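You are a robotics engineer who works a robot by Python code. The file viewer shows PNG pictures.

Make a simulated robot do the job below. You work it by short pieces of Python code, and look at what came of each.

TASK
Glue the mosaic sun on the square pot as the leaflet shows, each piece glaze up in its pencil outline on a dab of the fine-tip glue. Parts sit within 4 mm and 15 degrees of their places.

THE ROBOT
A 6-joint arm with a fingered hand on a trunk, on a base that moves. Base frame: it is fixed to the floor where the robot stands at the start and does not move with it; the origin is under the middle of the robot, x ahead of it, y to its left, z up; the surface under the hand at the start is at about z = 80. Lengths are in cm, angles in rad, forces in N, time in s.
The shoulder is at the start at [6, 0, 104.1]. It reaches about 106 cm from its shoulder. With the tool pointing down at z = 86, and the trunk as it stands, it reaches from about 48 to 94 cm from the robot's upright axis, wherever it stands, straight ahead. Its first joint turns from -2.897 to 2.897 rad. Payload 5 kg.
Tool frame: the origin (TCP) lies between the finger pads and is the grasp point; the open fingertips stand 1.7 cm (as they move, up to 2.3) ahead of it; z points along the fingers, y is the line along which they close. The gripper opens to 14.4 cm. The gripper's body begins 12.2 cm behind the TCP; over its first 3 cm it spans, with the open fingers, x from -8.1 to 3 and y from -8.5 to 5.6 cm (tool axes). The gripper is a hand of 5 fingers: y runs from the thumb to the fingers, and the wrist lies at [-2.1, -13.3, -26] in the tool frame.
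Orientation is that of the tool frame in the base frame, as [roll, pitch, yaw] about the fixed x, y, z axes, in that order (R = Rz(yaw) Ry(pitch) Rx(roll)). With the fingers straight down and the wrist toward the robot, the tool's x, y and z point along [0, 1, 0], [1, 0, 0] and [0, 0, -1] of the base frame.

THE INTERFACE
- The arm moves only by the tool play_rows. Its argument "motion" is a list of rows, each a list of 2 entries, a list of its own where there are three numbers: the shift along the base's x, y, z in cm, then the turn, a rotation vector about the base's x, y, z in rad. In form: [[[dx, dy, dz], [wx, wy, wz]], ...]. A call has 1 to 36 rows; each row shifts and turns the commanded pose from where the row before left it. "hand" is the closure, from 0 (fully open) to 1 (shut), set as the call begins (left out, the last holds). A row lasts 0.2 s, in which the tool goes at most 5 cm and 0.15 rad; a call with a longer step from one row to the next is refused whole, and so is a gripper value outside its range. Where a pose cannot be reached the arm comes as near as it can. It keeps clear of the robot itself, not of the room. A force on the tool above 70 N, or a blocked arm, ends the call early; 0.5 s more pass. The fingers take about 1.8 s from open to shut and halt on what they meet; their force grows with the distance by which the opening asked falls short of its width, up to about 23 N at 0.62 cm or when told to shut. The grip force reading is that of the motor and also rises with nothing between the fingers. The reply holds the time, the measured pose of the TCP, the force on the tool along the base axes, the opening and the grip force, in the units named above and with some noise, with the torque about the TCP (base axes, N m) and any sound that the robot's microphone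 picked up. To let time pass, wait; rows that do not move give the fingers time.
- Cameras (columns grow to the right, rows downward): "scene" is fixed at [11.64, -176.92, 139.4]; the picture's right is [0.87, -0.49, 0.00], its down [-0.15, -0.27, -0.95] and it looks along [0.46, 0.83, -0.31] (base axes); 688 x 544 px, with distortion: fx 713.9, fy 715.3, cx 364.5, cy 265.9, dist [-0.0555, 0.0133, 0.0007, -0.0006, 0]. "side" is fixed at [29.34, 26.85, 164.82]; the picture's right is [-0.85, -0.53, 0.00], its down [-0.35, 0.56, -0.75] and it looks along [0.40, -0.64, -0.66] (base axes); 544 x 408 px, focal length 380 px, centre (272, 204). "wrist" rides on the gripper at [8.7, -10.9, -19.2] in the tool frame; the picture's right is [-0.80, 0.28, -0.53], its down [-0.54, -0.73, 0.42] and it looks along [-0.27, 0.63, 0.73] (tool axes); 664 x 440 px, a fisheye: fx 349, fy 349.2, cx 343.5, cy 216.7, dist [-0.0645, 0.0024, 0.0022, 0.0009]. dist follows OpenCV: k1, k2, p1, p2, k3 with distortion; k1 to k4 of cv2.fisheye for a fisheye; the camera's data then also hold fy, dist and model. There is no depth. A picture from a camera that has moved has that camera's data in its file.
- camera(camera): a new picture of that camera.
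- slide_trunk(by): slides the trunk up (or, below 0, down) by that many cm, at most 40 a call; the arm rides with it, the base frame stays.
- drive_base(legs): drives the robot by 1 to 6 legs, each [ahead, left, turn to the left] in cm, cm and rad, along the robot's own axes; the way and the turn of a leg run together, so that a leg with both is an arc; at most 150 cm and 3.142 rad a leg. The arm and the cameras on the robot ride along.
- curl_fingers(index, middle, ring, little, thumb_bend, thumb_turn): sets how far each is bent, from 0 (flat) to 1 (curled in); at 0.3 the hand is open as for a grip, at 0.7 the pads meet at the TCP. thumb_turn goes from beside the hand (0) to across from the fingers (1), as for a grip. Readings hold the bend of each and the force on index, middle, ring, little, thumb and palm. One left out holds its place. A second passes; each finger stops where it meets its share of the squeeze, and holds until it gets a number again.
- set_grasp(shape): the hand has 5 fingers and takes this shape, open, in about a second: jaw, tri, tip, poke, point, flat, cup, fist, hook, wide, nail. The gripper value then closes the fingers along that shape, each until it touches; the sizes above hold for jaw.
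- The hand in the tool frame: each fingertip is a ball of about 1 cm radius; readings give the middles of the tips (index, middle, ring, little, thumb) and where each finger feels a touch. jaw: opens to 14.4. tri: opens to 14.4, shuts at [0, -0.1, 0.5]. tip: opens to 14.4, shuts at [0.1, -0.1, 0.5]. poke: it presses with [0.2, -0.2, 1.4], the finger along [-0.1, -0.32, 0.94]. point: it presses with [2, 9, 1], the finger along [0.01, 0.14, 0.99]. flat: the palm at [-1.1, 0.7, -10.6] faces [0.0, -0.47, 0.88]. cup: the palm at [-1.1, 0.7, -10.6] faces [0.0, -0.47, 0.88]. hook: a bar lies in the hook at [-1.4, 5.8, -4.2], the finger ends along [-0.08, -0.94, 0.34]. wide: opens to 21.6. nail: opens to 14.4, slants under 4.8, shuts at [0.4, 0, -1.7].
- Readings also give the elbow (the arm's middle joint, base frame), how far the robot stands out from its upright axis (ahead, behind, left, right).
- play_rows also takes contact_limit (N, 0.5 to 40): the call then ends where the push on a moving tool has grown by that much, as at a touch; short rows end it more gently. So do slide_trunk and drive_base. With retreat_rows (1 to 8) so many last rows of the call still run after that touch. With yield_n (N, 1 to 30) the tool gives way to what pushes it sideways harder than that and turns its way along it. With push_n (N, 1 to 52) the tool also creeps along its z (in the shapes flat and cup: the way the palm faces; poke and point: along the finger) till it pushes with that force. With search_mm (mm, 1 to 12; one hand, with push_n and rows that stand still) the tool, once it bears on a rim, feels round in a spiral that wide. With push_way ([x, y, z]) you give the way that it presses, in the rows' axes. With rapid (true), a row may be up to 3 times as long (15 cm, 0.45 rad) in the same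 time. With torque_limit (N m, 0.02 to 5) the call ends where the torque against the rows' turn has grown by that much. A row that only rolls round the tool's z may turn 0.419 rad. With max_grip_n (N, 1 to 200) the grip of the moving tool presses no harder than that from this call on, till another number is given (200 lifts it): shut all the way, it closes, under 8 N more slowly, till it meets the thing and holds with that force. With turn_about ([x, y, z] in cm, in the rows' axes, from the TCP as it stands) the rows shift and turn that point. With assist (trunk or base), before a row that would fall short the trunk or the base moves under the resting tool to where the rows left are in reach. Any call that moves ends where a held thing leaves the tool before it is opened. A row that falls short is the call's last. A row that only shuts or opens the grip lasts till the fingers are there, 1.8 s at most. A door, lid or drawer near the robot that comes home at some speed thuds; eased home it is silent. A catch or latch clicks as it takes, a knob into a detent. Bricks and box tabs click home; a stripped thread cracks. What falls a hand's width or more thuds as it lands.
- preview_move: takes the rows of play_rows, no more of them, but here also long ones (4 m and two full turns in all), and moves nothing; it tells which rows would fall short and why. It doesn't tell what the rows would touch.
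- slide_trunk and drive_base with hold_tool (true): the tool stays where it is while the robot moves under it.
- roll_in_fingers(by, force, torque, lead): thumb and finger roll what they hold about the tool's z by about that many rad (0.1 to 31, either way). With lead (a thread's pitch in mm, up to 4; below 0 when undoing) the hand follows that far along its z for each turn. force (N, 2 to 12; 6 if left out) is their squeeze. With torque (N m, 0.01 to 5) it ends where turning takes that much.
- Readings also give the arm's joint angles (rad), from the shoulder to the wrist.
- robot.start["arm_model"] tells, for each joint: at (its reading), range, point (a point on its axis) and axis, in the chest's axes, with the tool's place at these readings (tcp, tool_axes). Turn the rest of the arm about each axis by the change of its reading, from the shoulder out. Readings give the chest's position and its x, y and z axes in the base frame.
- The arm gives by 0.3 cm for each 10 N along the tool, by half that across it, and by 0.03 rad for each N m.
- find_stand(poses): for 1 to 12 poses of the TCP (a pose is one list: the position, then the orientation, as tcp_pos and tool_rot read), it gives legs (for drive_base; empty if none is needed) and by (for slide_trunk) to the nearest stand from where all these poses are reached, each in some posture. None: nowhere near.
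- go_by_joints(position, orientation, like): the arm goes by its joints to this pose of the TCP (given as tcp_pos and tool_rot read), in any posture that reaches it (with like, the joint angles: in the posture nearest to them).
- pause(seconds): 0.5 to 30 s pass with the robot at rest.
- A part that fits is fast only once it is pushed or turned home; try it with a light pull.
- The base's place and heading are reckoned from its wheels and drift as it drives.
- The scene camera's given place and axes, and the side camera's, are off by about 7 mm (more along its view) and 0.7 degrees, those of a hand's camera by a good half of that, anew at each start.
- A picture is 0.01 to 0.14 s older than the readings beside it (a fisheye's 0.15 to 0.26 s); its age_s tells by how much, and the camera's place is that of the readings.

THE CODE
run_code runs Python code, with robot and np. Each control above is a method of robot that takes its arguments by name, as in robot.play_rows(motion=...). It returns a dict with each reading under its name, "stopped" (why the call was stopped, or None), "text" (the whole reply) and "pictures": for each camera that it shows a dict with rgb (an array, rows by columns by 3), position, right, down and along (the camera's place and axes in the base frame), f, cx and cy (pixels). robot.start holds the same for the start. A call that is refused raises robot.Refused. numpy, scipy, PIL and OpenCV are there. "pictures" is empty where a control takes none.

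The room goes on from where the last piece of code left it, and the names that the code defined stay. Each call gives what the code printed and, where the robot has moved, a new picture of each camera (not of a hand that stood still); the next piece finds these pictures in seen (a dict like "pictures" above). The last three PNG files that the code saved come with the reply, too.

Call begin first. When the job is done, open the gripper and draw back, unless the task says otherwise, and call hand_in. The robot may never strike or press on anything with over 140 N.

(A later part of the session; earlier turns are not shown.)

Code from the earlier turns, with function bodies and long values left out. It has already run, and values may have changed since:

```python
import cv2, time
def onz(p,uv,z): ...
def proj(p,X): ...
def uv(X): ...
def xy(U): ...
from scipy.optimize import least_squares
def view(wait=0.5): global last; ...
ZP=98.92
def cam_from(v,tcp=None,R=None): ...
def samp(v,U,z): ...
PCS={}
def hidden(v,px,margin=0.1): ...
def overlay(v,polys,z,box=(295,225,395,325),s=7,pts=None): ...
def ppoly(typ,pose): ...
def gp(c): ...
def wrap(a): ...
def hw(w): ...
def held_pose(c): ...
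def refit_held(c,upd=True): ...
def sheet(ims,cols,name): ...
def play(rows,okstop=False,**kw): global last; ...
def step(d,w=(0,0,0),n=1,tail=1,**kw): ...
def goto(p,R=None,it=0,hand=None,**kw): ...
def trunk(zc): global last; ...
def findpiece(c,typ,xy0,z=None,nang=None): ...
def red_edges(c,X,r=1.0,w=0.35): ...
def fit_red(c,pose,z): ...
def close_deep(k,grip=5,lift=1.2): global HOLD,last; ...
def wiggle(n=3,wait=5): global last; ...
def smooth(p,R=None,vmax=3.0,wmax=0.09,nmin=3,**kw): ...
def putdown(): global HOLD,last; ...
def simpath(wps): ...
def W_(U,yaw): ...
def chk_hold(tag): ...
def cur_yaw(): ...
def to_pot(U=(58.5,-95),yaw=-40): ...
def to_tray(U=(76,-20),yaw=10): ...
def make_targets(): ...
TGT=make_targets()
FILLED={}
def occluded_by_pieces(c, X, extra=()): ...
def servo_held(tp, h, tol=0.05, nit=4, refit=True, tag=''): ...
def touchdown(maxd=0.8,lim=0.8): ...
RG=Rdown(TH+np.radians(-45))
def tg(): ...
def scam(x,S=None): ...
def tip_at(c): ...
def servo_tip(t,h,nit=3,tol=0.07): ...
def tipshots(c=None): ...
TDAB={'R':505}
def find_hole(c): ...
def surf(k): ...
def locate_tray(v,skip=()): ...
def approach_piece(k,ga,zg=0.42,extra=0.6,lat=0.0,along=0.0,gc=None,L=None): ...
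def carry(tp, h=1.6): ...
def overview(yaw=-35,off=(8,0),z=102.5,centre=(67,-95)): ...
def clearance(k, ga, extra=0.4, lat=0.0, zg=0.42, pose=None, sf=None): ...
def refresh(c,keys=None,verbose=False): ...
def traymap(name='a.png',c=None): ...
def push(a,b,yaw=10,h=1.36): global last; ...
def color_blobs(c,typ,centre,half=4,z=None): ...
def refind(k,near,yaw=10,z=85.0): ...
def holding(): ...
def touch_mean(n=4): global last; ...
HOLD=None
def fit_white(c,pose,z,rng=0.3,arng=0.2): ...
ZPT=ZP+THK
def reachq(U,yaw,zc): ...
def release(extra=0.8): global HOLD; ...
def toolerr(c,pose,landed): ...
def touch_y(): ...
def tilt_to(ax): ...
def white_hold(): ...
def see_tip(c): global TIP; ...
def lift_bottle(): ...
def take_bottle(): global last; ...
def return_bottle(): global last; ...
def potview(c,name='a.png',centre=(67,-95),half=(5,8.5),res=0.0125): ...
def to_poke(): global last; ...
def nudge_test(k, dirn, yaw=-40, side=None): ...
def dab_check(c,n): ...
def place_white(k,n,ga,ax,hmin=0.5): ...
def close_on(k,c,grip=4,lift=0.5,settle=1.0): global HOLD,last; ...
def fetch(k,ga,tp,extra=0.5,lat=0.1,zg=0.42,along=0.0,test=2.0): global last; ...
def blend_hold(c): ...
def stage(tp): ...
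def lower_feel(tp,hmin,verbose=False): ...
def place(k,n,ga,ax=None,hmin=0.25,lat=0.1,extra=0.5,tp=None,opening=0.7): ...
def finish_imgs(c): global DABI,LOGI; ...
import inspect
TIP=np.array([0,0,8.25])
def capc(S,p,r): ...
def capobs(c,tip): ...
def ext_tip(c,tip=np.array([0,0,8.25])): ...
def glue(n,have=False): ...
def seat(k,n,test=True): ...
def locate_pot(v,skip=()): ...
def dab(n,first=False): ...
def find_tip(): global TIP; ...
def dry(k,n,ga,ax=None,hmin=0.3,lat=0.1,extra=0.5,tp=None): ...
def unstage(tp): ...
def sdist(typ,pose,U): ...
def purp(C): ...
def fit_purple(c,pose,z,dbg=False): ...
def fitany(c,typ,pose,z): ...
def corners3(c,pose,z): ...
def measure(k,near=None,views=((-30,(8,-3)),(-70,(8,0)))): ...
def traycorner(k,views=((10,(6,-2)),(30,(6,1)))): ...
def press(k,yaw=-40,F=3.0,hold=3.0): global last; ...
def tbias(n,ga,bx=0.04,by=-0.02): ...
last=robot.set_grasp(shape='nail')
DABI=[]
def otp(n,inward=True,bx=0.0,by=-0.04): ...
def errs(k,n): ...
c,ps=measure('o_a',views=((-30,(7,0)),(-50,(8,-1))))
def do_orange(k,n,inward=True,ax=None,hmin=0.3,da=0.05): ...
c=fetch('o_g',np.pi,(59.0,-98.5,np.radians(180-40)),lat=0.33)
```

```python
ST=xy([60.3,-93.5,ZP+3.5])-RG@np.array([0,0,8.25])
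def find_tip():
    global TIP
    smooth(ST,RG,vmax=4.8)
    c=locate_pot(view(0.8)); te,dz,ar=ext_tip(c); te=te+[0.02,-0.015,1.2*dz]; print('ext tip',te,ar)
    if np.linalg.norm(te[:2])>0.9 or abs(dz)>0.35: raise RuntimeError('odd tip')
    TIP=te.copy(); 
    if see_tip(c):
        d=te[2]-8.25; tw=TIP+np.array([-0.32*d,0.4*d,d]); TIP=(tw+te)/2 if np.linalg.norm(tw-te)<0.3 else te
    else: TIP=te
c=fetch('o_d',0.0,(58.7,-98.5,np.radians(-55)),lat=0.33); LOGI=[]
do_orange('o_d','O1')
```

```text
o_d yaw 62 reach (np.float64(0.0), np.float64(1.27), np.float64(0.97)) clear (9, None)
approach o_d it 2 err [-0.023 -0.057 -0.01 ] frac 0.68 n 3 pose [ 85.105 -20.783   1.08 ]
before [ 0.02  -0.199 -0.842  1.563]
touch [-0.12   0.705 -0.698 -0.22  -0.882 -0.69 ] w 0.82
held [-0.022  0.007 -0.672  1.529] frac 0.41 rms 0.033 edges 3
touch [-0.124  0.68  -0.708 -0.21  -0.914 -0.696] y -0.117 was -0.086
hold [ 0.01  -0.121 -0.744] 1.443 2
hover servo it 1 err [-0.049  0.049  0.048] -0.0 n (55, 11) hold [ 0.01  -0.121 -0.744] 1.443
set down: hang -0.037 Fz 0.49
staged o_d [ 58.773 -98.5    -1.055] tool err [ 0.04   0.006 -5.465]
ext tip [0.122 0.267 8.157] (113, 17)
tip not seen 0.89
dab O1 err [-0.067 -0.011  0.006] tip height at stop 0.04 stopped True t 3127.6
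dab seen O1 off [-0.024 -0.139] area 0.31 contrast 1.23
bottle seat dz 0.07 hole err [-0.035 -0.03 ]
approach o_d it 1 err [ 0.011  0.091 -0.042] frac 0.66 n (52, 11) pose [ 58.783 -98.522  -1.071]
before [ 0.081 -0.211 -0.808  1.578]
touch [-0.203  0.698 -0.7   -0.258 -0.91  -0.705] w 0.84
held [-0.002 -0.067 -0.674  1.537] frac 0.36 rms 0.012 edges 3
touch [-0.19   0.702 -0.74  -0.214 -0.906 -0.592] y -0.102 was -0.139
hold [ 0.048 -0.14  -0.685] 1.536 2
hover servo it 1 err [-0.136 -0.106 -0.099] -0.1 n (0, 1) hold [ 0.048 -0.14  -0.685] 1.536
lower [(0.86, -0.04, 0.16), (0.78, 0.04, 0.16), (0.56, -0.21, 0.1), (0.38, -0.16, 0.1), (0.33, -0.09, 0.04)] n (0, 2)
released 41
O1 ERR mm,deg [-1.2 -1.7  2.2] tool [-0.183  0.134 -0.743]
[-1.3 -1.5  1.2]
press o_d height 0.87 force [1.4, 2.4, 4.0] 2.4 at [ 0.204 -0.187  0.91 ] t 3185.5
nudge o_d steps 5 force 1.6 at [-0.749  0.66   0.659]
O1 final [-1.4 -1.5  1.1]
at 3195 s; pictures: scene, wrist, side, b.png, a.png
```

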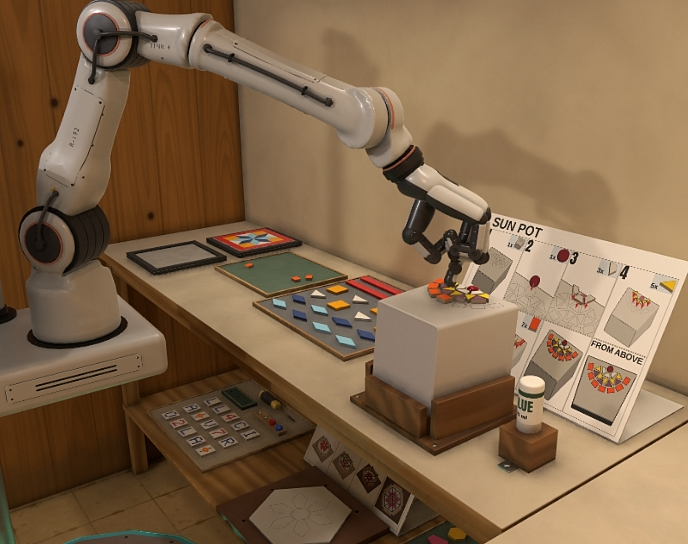

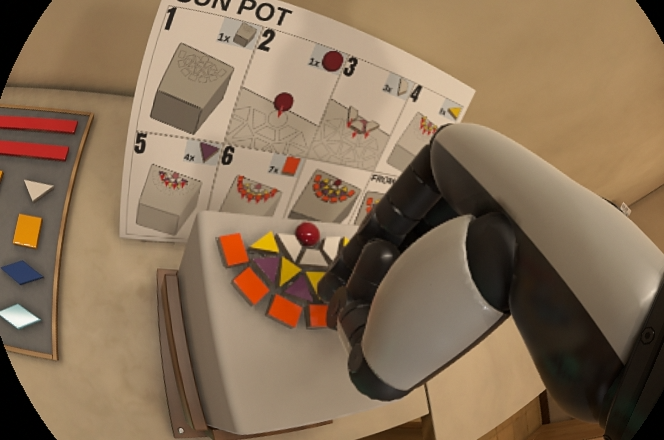

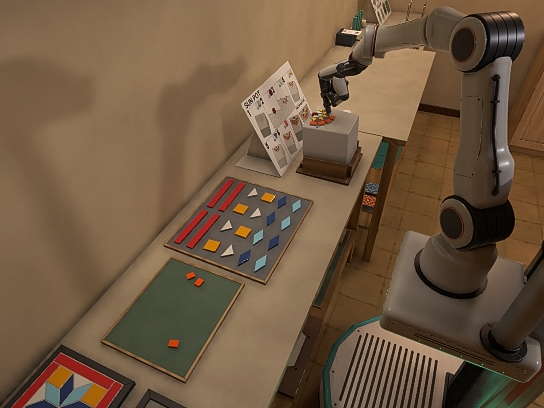

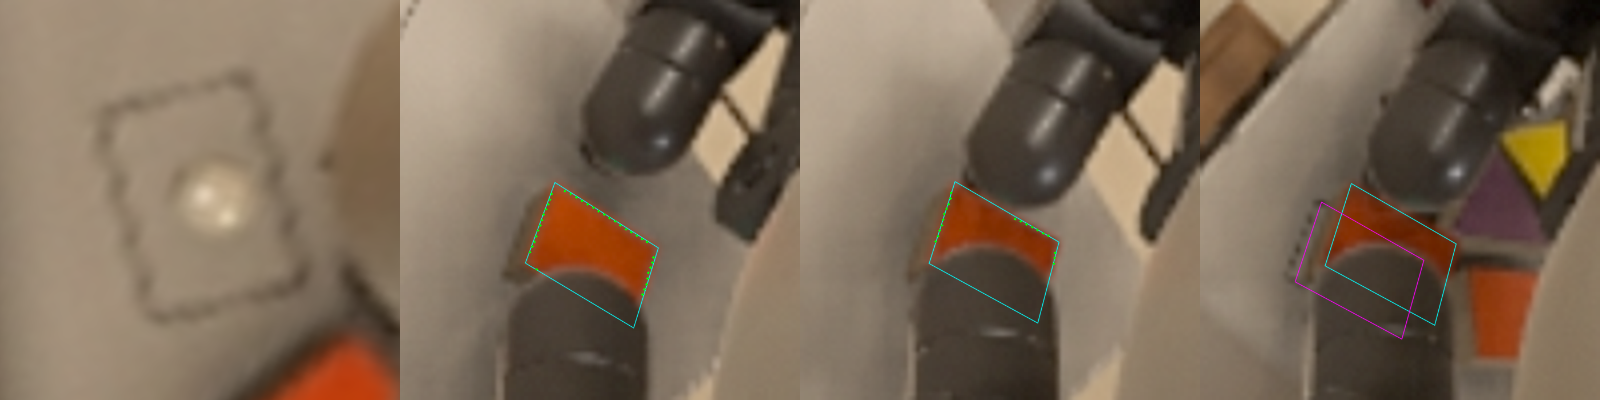

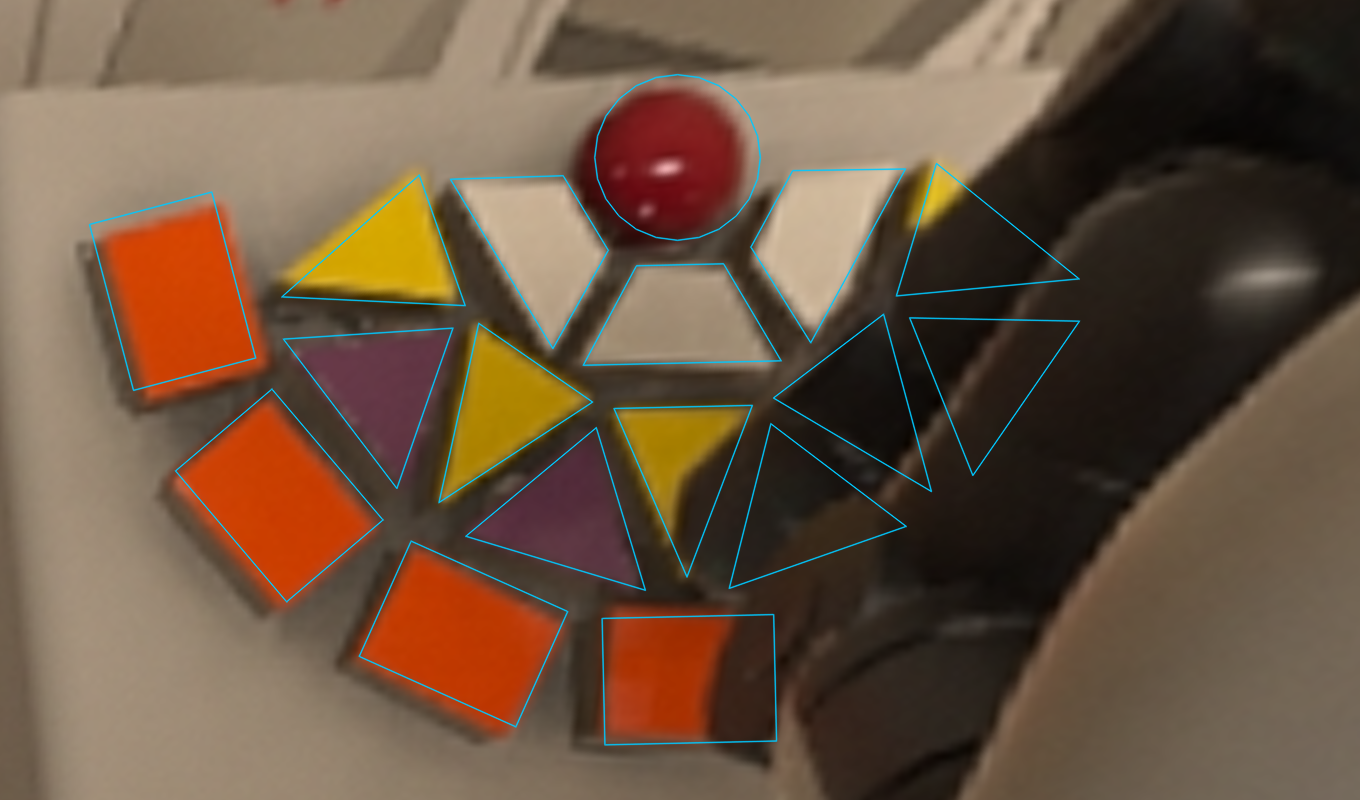

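```python
c=fetch('o_b',np.pi/2,(59.0,-97.5,np.radians(-90)),lat=0.25); LOGI=[]
p=PCS['o_b']['pose']; p[2]=wrap(2*(p[2]+0.9))/2-0.9
c=dry('o_b','O7',0.0,ax=0.0,hmin=0.3,lat=0.33,tp=otp('O7',False)); sheet([cv2.resize(a,(500,500)) for a in LOGI],3,'b.png'); LOGI=[]
for i in range(3): v=view(); c=locate_pot(v); print(c['n'],c['dx'],held_pose(c))
```

```text
o_b yaw 20 reach (np.float64(0.01), np.float64(1.71), np.float64(0.5)) clear (9, None)
approach o_b it 1 err [ 0.003 -0.066  0.037] frac 0.71 n 0 pose [72.073 -8.02  -1.212]
before [ 0.04  -0.163 -0.887  3.132]
touch [-0.205  0.913 -0.695 -0.2   -1.275 -0.663] w 1.41
held [-0.011 -0.141 -0.679  3.123] frac 0.45 rms 0.014 edges 3
touch [-0.198  0.92  -0.676 -0.202 -1.32  -0.68 ] y -0.2 was -0.198
hold [ 0.04  -0.219 -0.718] 3.119 2
hover servo it 1 err [-0.017 -0.112 -0.009] 0.1 n (1, 11) hold [ 0.04  -0.219 -0.718] 3.119
set down: hang -0.213 Fz 0.89
poor fit (np.float64(0.6964285714285714), np.float64(0.006162986425522991))
staged o_b [ 59.089 -97.374  -1.572] tool err [0. 0. 0.]
approach o_b it 1 err [0.004 0.009 0.019] frac 0.68 n (37, 11) pose [ 58.995 -97.361  -1.562]
before [ 0.025 -0.146 -0.867  1.57 ]
touch [-0.12   0.675 -0.663 -0.153 -0.922 -0.625] w 0.76
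held [-0.028 -0.115 -0.679  1.496] frac 0.39 rms 0.014 edges 3
touch [-0.17   0.72  -0.698 -0.208 -0.892 -0.688] y -0.086 was -0.158
hold [-0.107 -0.142 -0.653] 1.343 2
hover servo it 1 err [-0.119 -0.011 -0.248] -0.1 n (2, 2) hold [-0.107 -0.142 -0.653] 1.343
lower [(1.01, 0.04, 0.13), (0.8, -0.04, 0.09), (0.58, -0.15, 0.07), (0.32, 0.34, 0.17), (0.37, -0.04, 0.09), (0.25, -0.3, 0.05)] n (1, 2)
[ 80.37 -92.55  99.13] F [0.18, -0.11, -0.3] ff [4.3, 0.0, 0.1, 0.0, 4.2, 0.0] w 0.72 g 3.9 touch [[-0.16, 0.62, -0.74], None, [-0.27, -0.9, -0.63]]
(1, 2) [-0.039 -0.009  0.06  -0.     0.     0.   ] (array([  68.636, -101.337,   -1.783]), np.float64(99.84282310496442))
(1, 2) [-0.039 -0.011  0.059 -0.     0.     0.   ] (array([  68.636, -101.338,   -1.783]), np.float64(99.84230336021282))
(1, 2) [-0.039 -0.009  0.06  -0.     0.     0.   ] (array([  68.636, -101.337,   -1.783]), np.float64(99.84246840013881))
at 3273 s; pictures: scene, wrist, side, b.png
```

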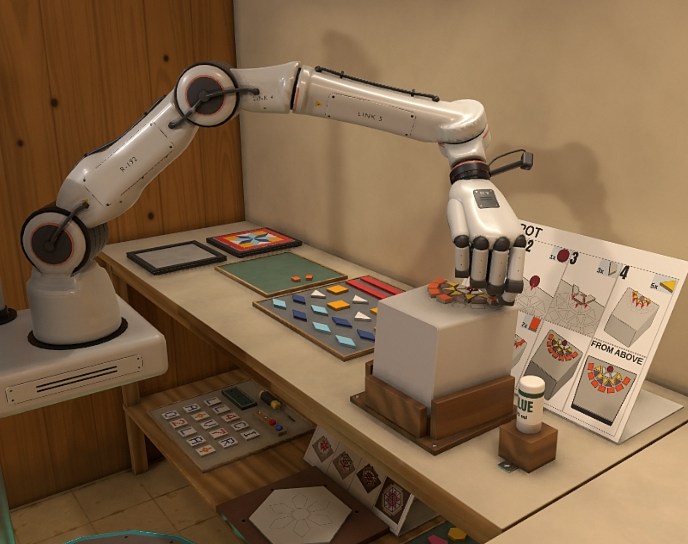

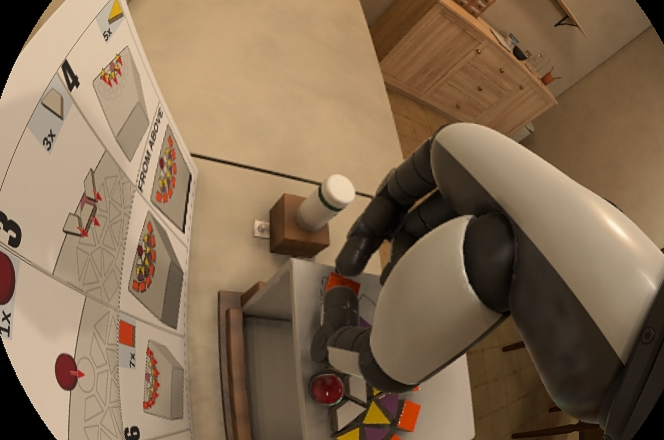

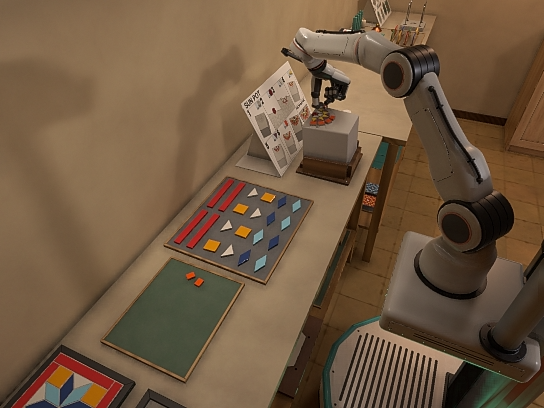

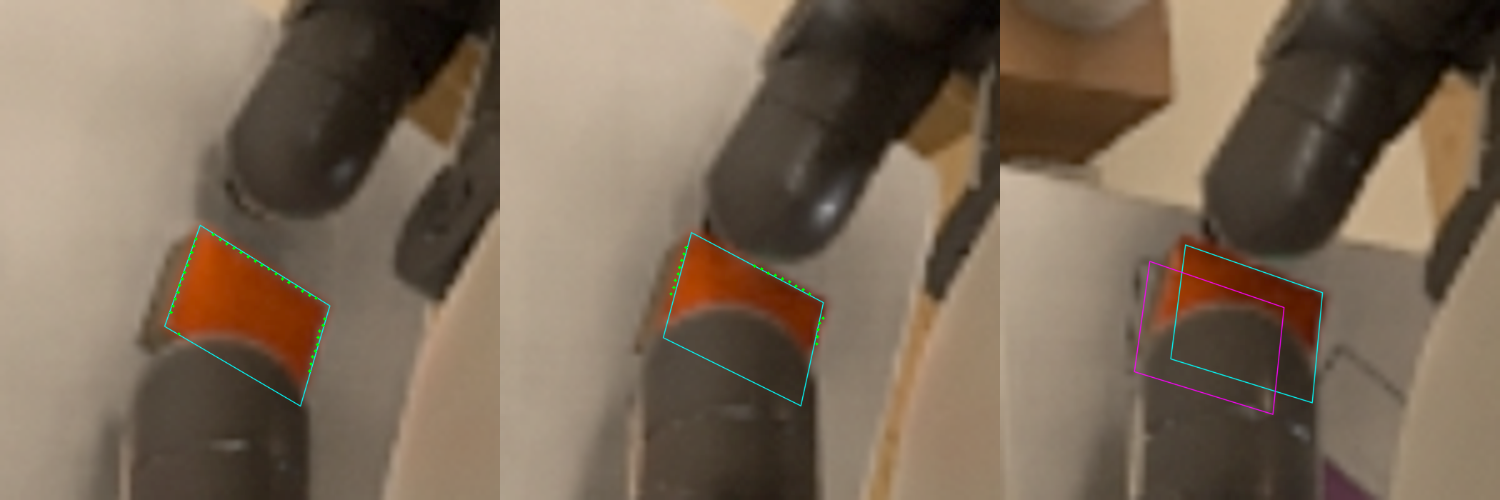

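```python
def fit_orange(c,pose,z):
    pose=np.array(pose,float); g=np.arange(-1.9,1.9,0.05); U=pose[:2]+np.array([(a,b) for a in g for b in g])
    U=U[sdist('O',pose,U).max(1)<0.4]; px=proj(c,xy(np.c_[U,np.full(len(U),z)])); vis=~hidden(c,px,0.17)
    o_=uv(c['position'])
    for kk,o in PCS.items():
        if o['t']=='O' and o['surf']=='pot' and not o.get('gone') and 1.8<np.linalg.norm(o['pose'][:2]-pose[:2])<5:
            Uz=o_[:2]+(U-o_[:2])*(ZPT-o_[2])/(z-o_[2]); vis&=sdist('O',o['pose'],Uz).max(1)>0.22
    U=U[vis]; px=px[vis]
    if len(U)<50: return None
    C=samp(c,U,z).astype(float); s=(C[:,0]-C[:,1])/(C.sum(1)/3+10); sd=sdist('O',pose,U).max(1)
    if (sd<-0.1).sum()<15: return None
    hi=min(1.05,np.percentile(s[sd<-0.15],40)); lo=0.22
    if hi<0.5: return None
    p=np.clip((s-lo)/(hi-lo),0,1); p0=pose.copy()
    def model(x): return np.prod(1/(1+np.exp(np.clip((sdist('O',x[:3],U)-x[3])/0.04,-30,30))),1)
    o=least_squares(lambda x:np.r_[(model(x)-p)/0.35,(x[:2]-p0[:2])/0.15,(x[2]-p0[2])/0.1,(x[3]-GOR)/0.008],np.r_[pose,GOR],loss='soft_l1')
    m=model(o.x); e=(m>0.35)&(m<0.65); res=np.sqrt(np.mean((m-p)**2)); ee=(p>0.4)&(p<0.6)
    return dict(pose=o.x[:3],grow=o.x[3],rms=res*0.12,frac=min(1,e.sum()/100),px=px[ee],ok=np.ones(ee.sum(),bool),ne=3,hl=(hi,lo))
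GOR=-0.02
fitany_old=fitany
def fitany(c,typ,pose,z):
    if typ=='O' and HOLD is not None:
        r=fit_orange(c,pose,z)
        if r is not None: r=fit_orange(c,r['pose'],z)
        if r is not None and r['rms']<0.025: return r
        return None
    return fitany_old(c,typ,pose,z)
step((0,0,0.8),n=3); LOGI=[]
c=locate_pot(view()); r=refit_held(c); print({k:v for k,v in r.items() if k not in('px','ok')}); blend_hold(c)
carry(otp('O7',False),1.1)
def rep():
    v=view(); c=locate_pot(v); X=xy(np.r_[TGT['O7'][:2],ZP]); p=proj(c,X); d=uv(onz(cam_from(v),p,ZP))[0][:2]-TGT['O7'][:2]
    print(uv(v['tcp']),c['n'],c['dx'][:3],'apparent O7 shift',d); return c
c=rep()
for d in ((0,0,1.0),(0,0,1.0),(-1.5,0,0),(-1.5,0,0),(-1.5,0,0),(1.5,0,0),(1.5,0,0),(1.5,0,0),(0,0,-1),(0,0,-1)):
    step(xy(np.array(d,float)),n=3); c=rep()
LOGI.append(overlay(c,[ppoly('O',held_pose(c)[0]),(ppoly('O',TGT['O7']),ZP,(255,0,255))],held_pose(c)[1]))
sheet([cv2.resize(a,(600,600)) for a in LOGI],2,'b.png'); LOGI=[]
```

```text
held [ 0.047 -0.098 -0.653  1.531] frac 0.61 rms 0.009 edges 3
{'pose': array([  68.903, -101.472,   -1.971]), 'grow': np.float64(0.0613509583572482), 'rms': np.float64(0.008953320483300895), 'frac': np.float64(0.61), 'ne': 3, 'hl': (1.05, 0.22)}
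touch [-0.186  0.692 -0.724 -0.192 -0.88  -0.724] y -0.094 was -0.117
hold [ 0.066 -0.126 -0.694] 1.53 2
[  68.435 -101.472  100.13 ] (7, 4) [-0.227 -0.016 -0.05 ] apparent O7 shift [ 0.201 -0.03 ]
[  68.294 -101.556  100.99 ] (8, 6) [-0.174  0.035 -0.041] apparent O7 shift [ 0.148 -0.068]
[  68.375 -101.636  102.13 ] (12, 6) [-0.261  0.095 -0.128] apparent O7 shift [ 0.186 -0.169]
[  66.735 -101.62   102.02 ] (20, 7) [-0.162  0.117 -0.044] apparent O7 shift [ 0.129 -0.145]
[  65.274 -101.625  102.03 ] (28, 9) [-0.157  0.074 -0.016] apparent O7 shift [ 0.142 -0.088]
[  63.763 -101.624  102.19 ] (32, 11) [-0.078  0.041 -0.14 ] apparent O7 shift [ 0.034 -0.09 ]
[  65.298 -101.588  102.07 ] (28, 9) [-0.189 -0.021 -0.097] apparent O7 shift [ 0.158 -0.027]
[  66.745 -101.621  102.05 ] (20, 7) [-0.265 -0.012  0.002] apparent O7 shift [ 0.265 -0.012]
[  68.361 -101.665  102.05 ] (11, 4) [-0.36   0.062 -0.021] apparent O7 shift [ 0.339 -0.109]
[  68.182 -101.643  101.1  ] (10, 6) [-0.141  0.025 -0.06 ] apparent O7 shift [ 0.107 -0.061]
[  68.378 -101.606  100.14 ] (7, 4) [-0.293  0.046 -0.054] apparent O7 shift [ 0.257 -0.1  ]
at 3295 s; pictures: scene, wrist, side, b.png
```

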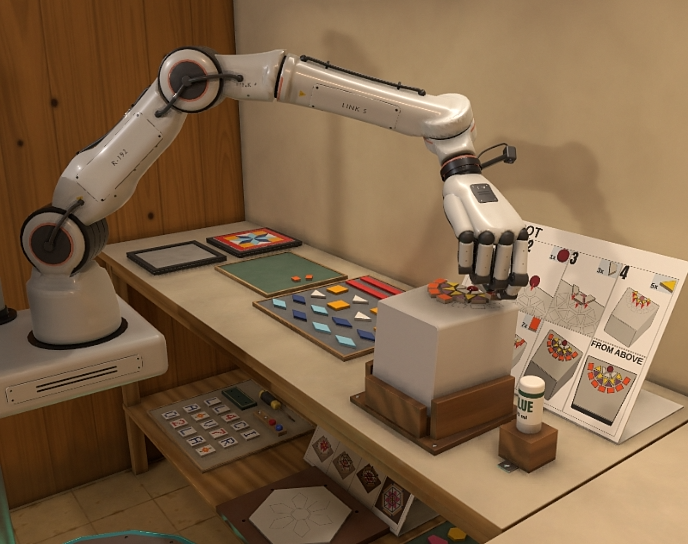

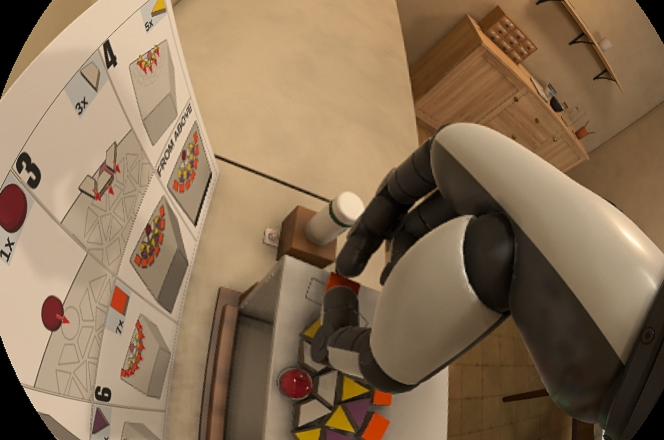

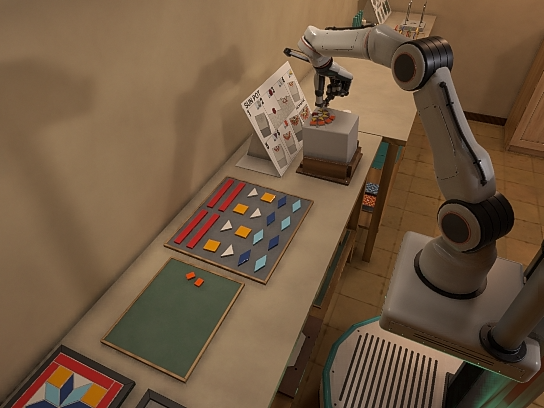

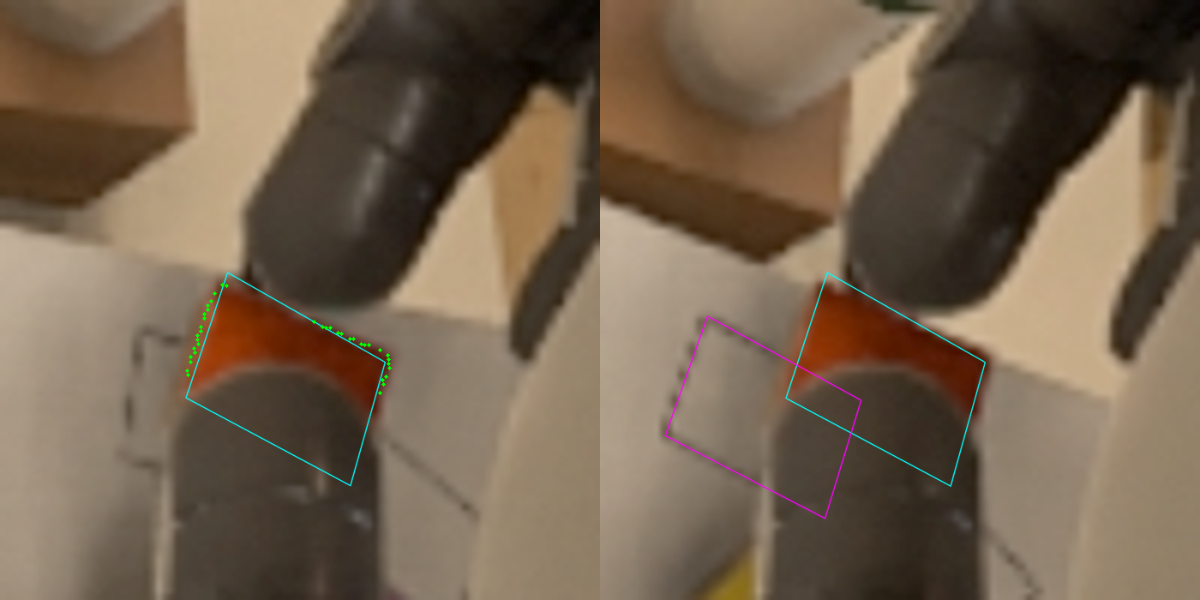

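```python
GOR=0.055; DX0=np.array([-0.18,0.04,-0.04])
s=inspect.getsource(locate_pot)
s=s.replace("c=cam_from(v); names","c=cam_from(v,v['tcp']+DX0,v['R']); names").replace("dx=np.zeros(6); n1=0","dx=np.r_[DX0,0,0,0]; n1=0").replace("r=[x[:3]/0.07,","r=[(x[:3]-DX0)/0.08,").replace("hidden(c,pp,0.25)","hidden(c,pp,0.2)")
locate_pot_v2=locate_pot; exec(s); LP_SRC=s
def lower_feel(tp,hmin,verbose=False):
    log=[]
    for i in range(10):
        c=locate_pot(view()); chk_hold('lower'); pose,z=held_pose(c); h=z-ZPT; Fz=last['mean force'][2]; e=tp[:2]-pose[:2]
        good=c['n'][0]>=6 or c['n'][1]>=3; g=0.7 if good else 0.3
        log.append((round(float(h),2),Fz,round(float(np.linalg.norm(e)),2),c['n']))
        if Fz>0.8: step(xy([g*e[0],g*e[1],0.1])); hmin=h+0.1; continue
        if (h<hmin+0.06 and np.linalg.norm(e)<(0.06 if good else 0.11)) or i==9: break
        step(xy([g*e[0],g*e[1],-np.clip(h-hmin,-0.1,0.2)]))
    print('lower',log); return c
def place(k,n,ga,ax=None,hmin=0.25,lat=0.1,extra=0.5,tp=None,opening=0.7):
    pc=PCS[k]; tp=(TGT[n] if tp is None else tp).copy()
    yaw=np.degrees(wrap(pc['pose'][2]+ga)); yaw=yaw-360 if yaw>100 else yaw
    smooth(*W_((61,-98,103),float(np.clip(yaw,-100,0))),hand=hw(2.5),vmax=4.8,wmax=0.14)
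    c=approach_piece(k,ga,extra=extra,lat=lat)
    if not close_on(k,c,lift=0.5,settle=0.6): raise RuntimeError('pick failed')
    carry(tp,1.2)
    if ax is not None: tilt_to(ax)
    blend_hold(cam_from(view()))
    if abs(wrap(HOLD['a']-HOLD['pre'][3]))>0.13: raise RuntimeError('turned in the fingers? still holding')
    c=servo_held(tp,1.0,refit=False,nit=2,tag='hover'); c=lower_feel(tp,hmin); pose,z=held_pose(c); c0=c
    LOGI.append(overlay(c,[ppoly(pc['t'],pose),(ppoly(pc['t'],tp),ZP,(255,0,255))],z))
    if np.linalg.norm(tp[:2]-pose[:2])>0.15 or z-ZPT>0.6: raise RuntimeError('not aligned; still holding')
    release(opening); FILLED[n]=k; print('released',round(last['clock']-TDAB[n]))
    c,ps=measure(k,pose,views=((-30,(8,-1)),)); print(n,'ERR mm,deg',errs(k,n),'tool',toolerr(c0,pose,pc['pose'])); return c
def do_orange(k,n,inward=True,ax=None,hmin=0.3,da=0.03):
    p=PCS[k]['pose']; p[2]=wrap(2*(p[2]+0.9))/2-0.9
    off=glue(n)
    if off is None: sheet(DABI,2,'b.png'); raise RuntimeError('no dab')
    c=place(k,n,0.0,ax=ax,hmin=hmin,lat=0.33,tp=otp(n,inward,0.0,-0.04)+[0,0,da]); finish_imgs(c)
    e=errs(k,n)
    if np.hypot(*e[:2])>2.2 or abs(e[2])>9 or not PCS[k]['lm']: potview(c); raise RuntimeError('look first')
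    seat(k,n); c,ps=measure(k,views=((-30,(7,0)),)); print(n,'final',errs(k,n)); potview(c)
blend_hold(cam_from(view()))
c=unstage((59.0,-97.5,np.radians(-90)))
```

```text
touch [-0.174  0.696 -0.68  -0.18  -0.88  -0.682] y -0.092 was -0.164
hold [ 0.036 -0.148 -0.653] 1.507 2
hover servo it 1 err [-0.008 -0.092  0.062] 0.0 n (37, 11) hold [ 0.036 -0.148 -0.653] 1.507
set down: hang -0.075 Fz -0.16
staged o_b [ 58.953 -97.349  -1.568] tool err [-0.005  0.013  0.175]
at 3313 s; pictures: scene, wrist, side
```

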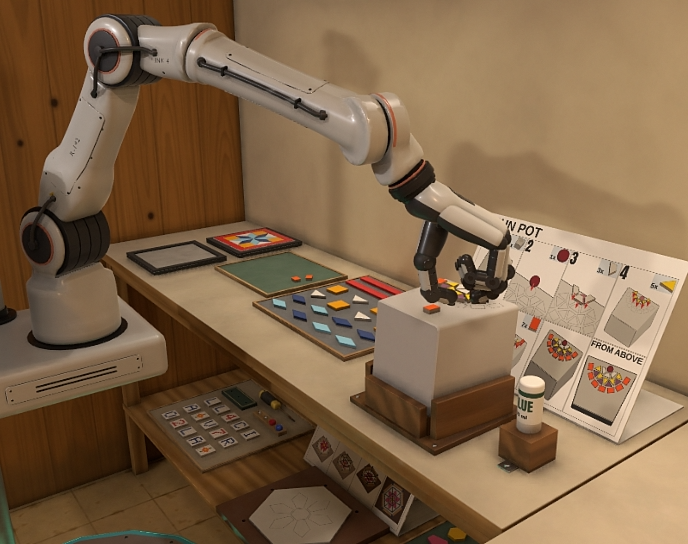

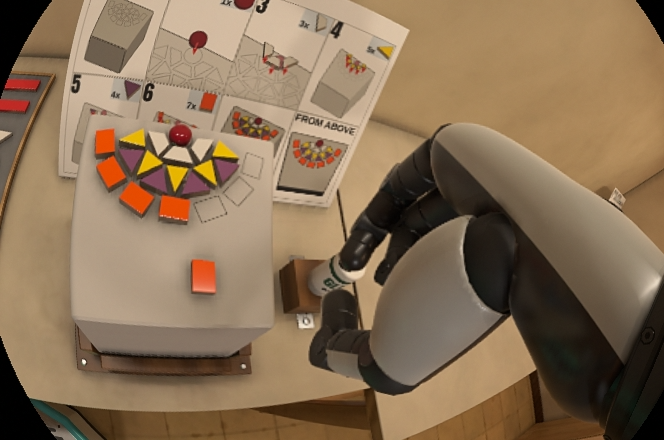

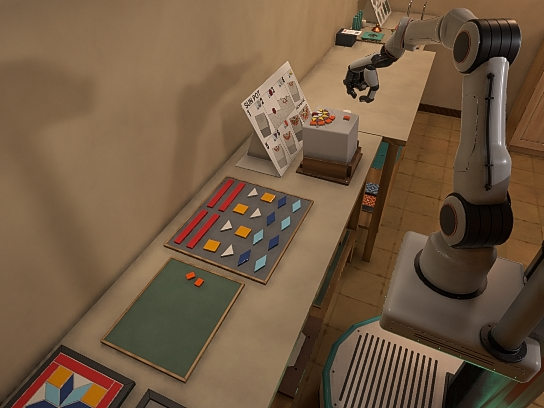

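```python
LOGI=[];DABI=[]
do_orange('o_b','O7',inward=False,ax=0.0,hmin=0.27,da=0.015)
```

```text
ext tip [ 0.003 -0.039  8.102] (108, 18)
tip [-0.067  0.006  8.25 ] 0.59
dab O7 err [0.028 0.048 0.048] tip height at stop 0.07 stopped True t 3337.4
dab seen O7 off [-0.032 -0.071] area 0.31 contrast 1.25
bottle seat dz 0.12 hole err [ 0.022 -0.015]
approach o_b it 1 err [-0.042  0.073  0.01 ] frac 0.66 n (35, 12) pose [ 58.96  -97.355  -1.589]
before [-0.014 -0.221 -0.862  1.586]
touch [-0.073  0.72  -0.722 -0.202 -0.89  -0.728] w 0.85
held [-0.085 -0.095 -0.675  1.506] frac 0.52 rms 0.005 edges 3
touch [-0.092  0.666 -0.702 -0.212 -0.91  -0.708] y -0.122 was -0.122
hold [-0.073 -0.142 -0.714] 1.467 2
hover servo it 2 err [-0.055 -0.023 -0.029] 0.0 n (6, 3) hold [-0.073 -0.142 -0.714] 1.467
lower [(1.03, 0.06, 0.05, (6, 3)), (0.84, -0.01, 0.07, (6, 3)), (0.68, 0.25, 0.1, (6, 3)), (0.43, 0.27, 0.05, (2, 3)), (0.28, 0.13, 0.05, (1, 3))]
released 45
O7 ERR mm,deg [ 0.1  0.5 -2.6] tool [-0.031 -0.044 -3.568]
press o_b height 0.81 force [0.1, 1.9, 2.4, 2.7] 2.4 at [ 0.13  -0.146  0.751] t 3399.2
nudge o_b steps 7 force 1.4 at [ 0.38  -0.933  0.804]
O7 final [ 0.1  0.5 -2.5]
at 3411 s; pictures: scene, wrist, side, b.png, a.png
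```

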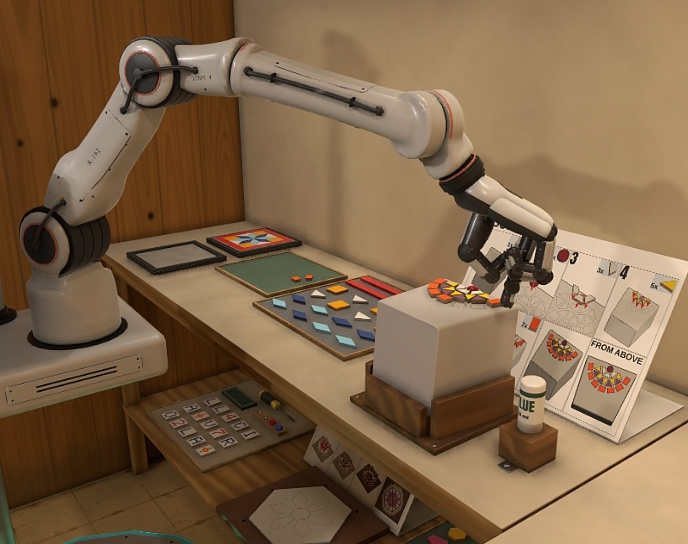

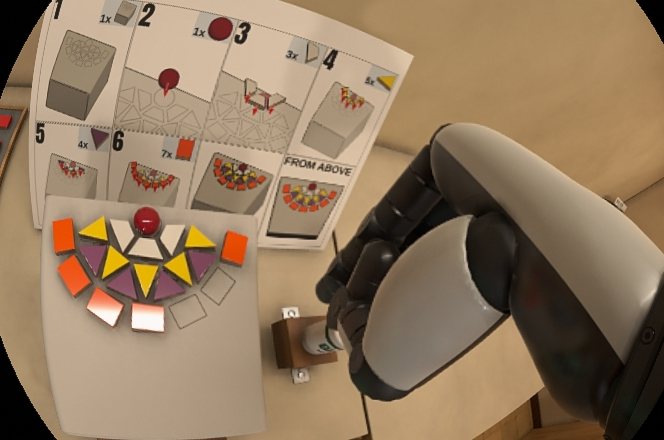

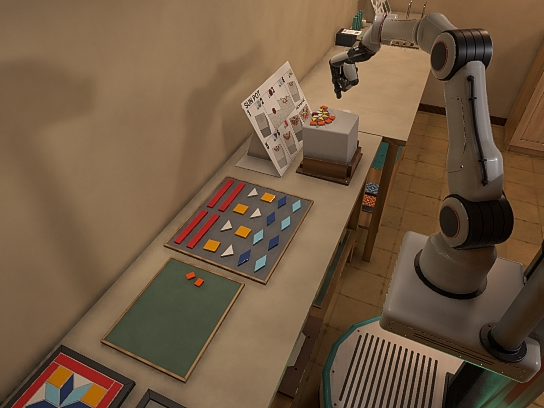

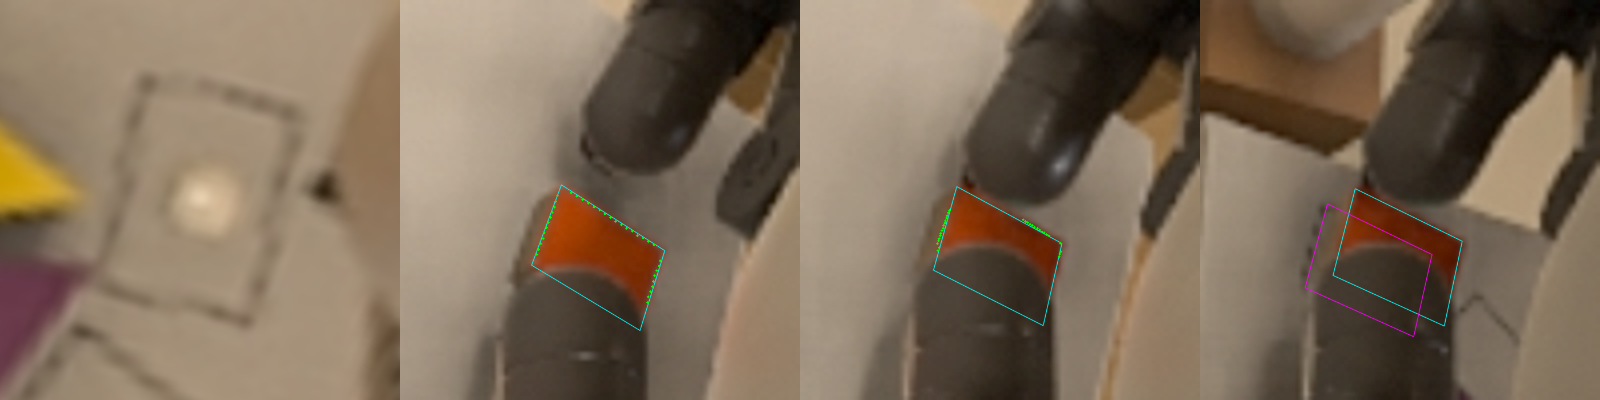

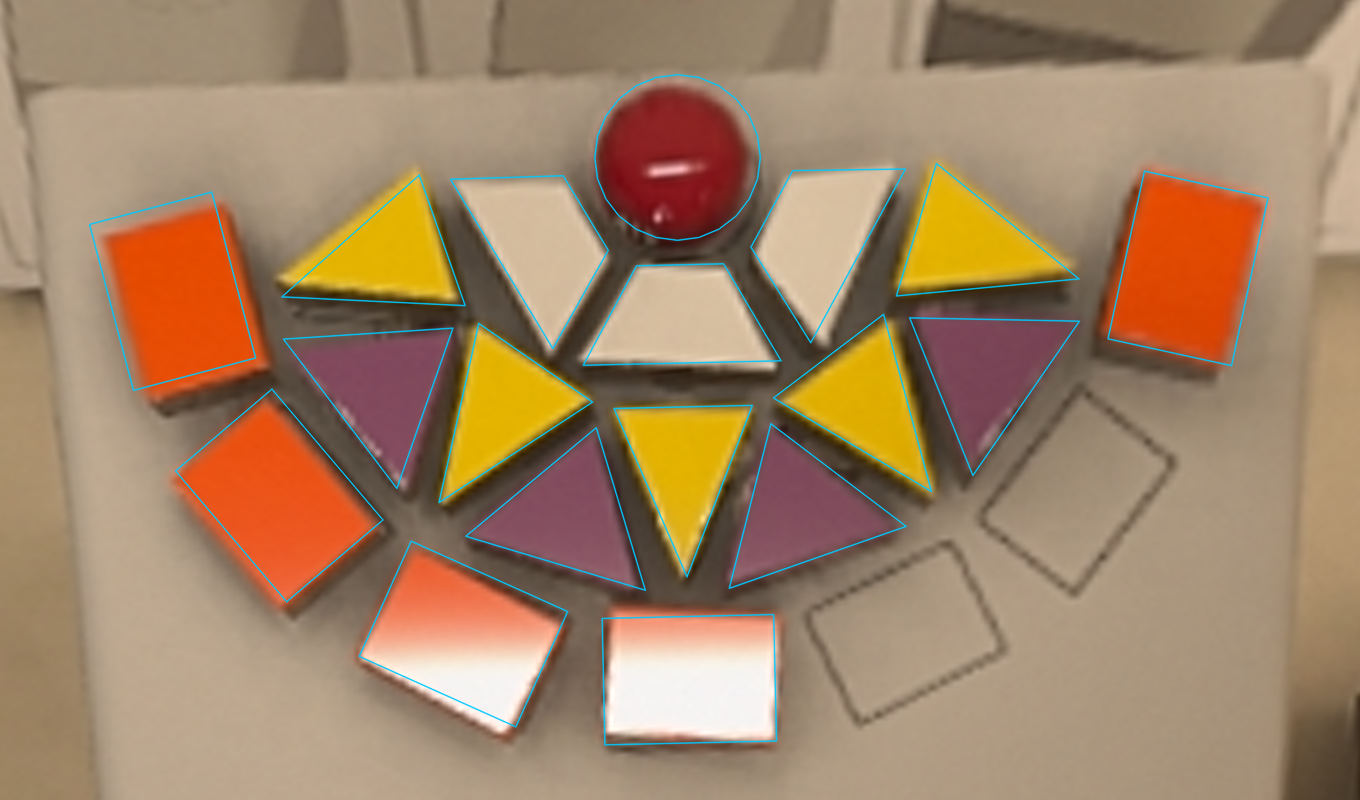

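```python
c=fetch('o_e',np.pi/2,(59.0,-97.5,np.radians(-100)),lat=0.25); LOGI=[]
print(PCS['o_e'])
do_orange('o_e','O6',inward=False,ax=0.0,hmin=0.27,da=0.04)
```

```text
o_e yaw 54 reach (np.float64(0.0), np.float64(1.61), np.float64(0.79)) clear (9, None)
approach o_e it 4 err [-0.009 -0.036  0.017] frac 0.68 n 1 pose [ 79.814 -26.368  -0.651]
before [ 0.089 -0.174 -0.867 -3.138]
touch [-0.108  0.848 -0.718 -0.203 -1.205 -0.69 ] w 1.39
held [ 0.024 -0.047 -0.674  3.133] frac 0.52 rms 0.004 edges 3
touch [-0.206  1.012 -0.716 -0.212 -1.092 -0.642] y -0.04 was 0.006
hold [ 0.18  -0.037 -0.751] -3.088 2
hover servo it 1 err [-0.035 -0.005 -0.061] 0.0 n (5, 13) hold [ 0.18  -0.037 -0.751] -3.088
set down: hang -0.126 Fz 0.75
poor fit (np.float64(0.6785714285714286), np.float64(0.005637557017969429))
staged o_e [ 59.049 -97.547  -1.746] tool err [0. 0. 0.]
{'t': 'O', 'pose': array([ 59.049, -97.547,  -1.746]), 'surf': 'pot', 'gone': False, 'lm': False}
ext tip [ 0.107 -0.098  8.151] (113, 19)
tip [-0.086 -0.03   8.25 ] 0.67
dab O6 err [ 0.028 -0.022 -0.007] tip height at stop 0.12 stopped True t 3490.2
dab seen O6 off [-0.077 -0.131] area 0.42 contrast 1.28
bottle seat dz 0.01 hole err [0.009 0.061]
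approach o_e it 1 err [-0.027 -0.075 -0.04 ] frac 0.7 n (20, 13) pose [ 58.9   -97.634  -1.636]
before [-0.009 -0.056 -0.805  1.535]
touch [-0.087  0.667 -0.665 -0.195 -0.945 -0.667] w 0.7
held [-0.008 -0.146 -0.683  1.5  ] frac 0.62 rms 0.007 edges 3
touch [-0.072  0.72  -0.704 -0.21  -0.884 -0.668] y -0.082 was -0.132
hold [-0.011 -0.127 -0.672] 1.53 2
hover servo it 2 err [-0.041  0.076 -0.057] -0.1 n (6, 5) hold [-0.011 -0.127 -0.672] 1.53
lower [(1.08, 0.06, 0.08, (6, 4)), (0.82, 0.11, 0.08, (6, 4)), (0.62, -0.13, 0.06, (2, 4)), (0.44, -0.38, 0.05, (2, 4)), (0.21, 0.07, 0.03, (1, 4))]
released 45
O6 ERR mm,deg [0.  0.2 5.8] tool [-0.035 -0.042  3.394]
press o_e height 0.73 force [2.8] 1.7 at [-0.164  0.197  0.764] t 3549.4
nudge o_e steps 9 force 2.2 at [ 0.052 -0.932  0.712]
O6 final [0.1 0.1 5.6]
at 3562 s; pictures: scene, wrist, side, b.png, a.png
```

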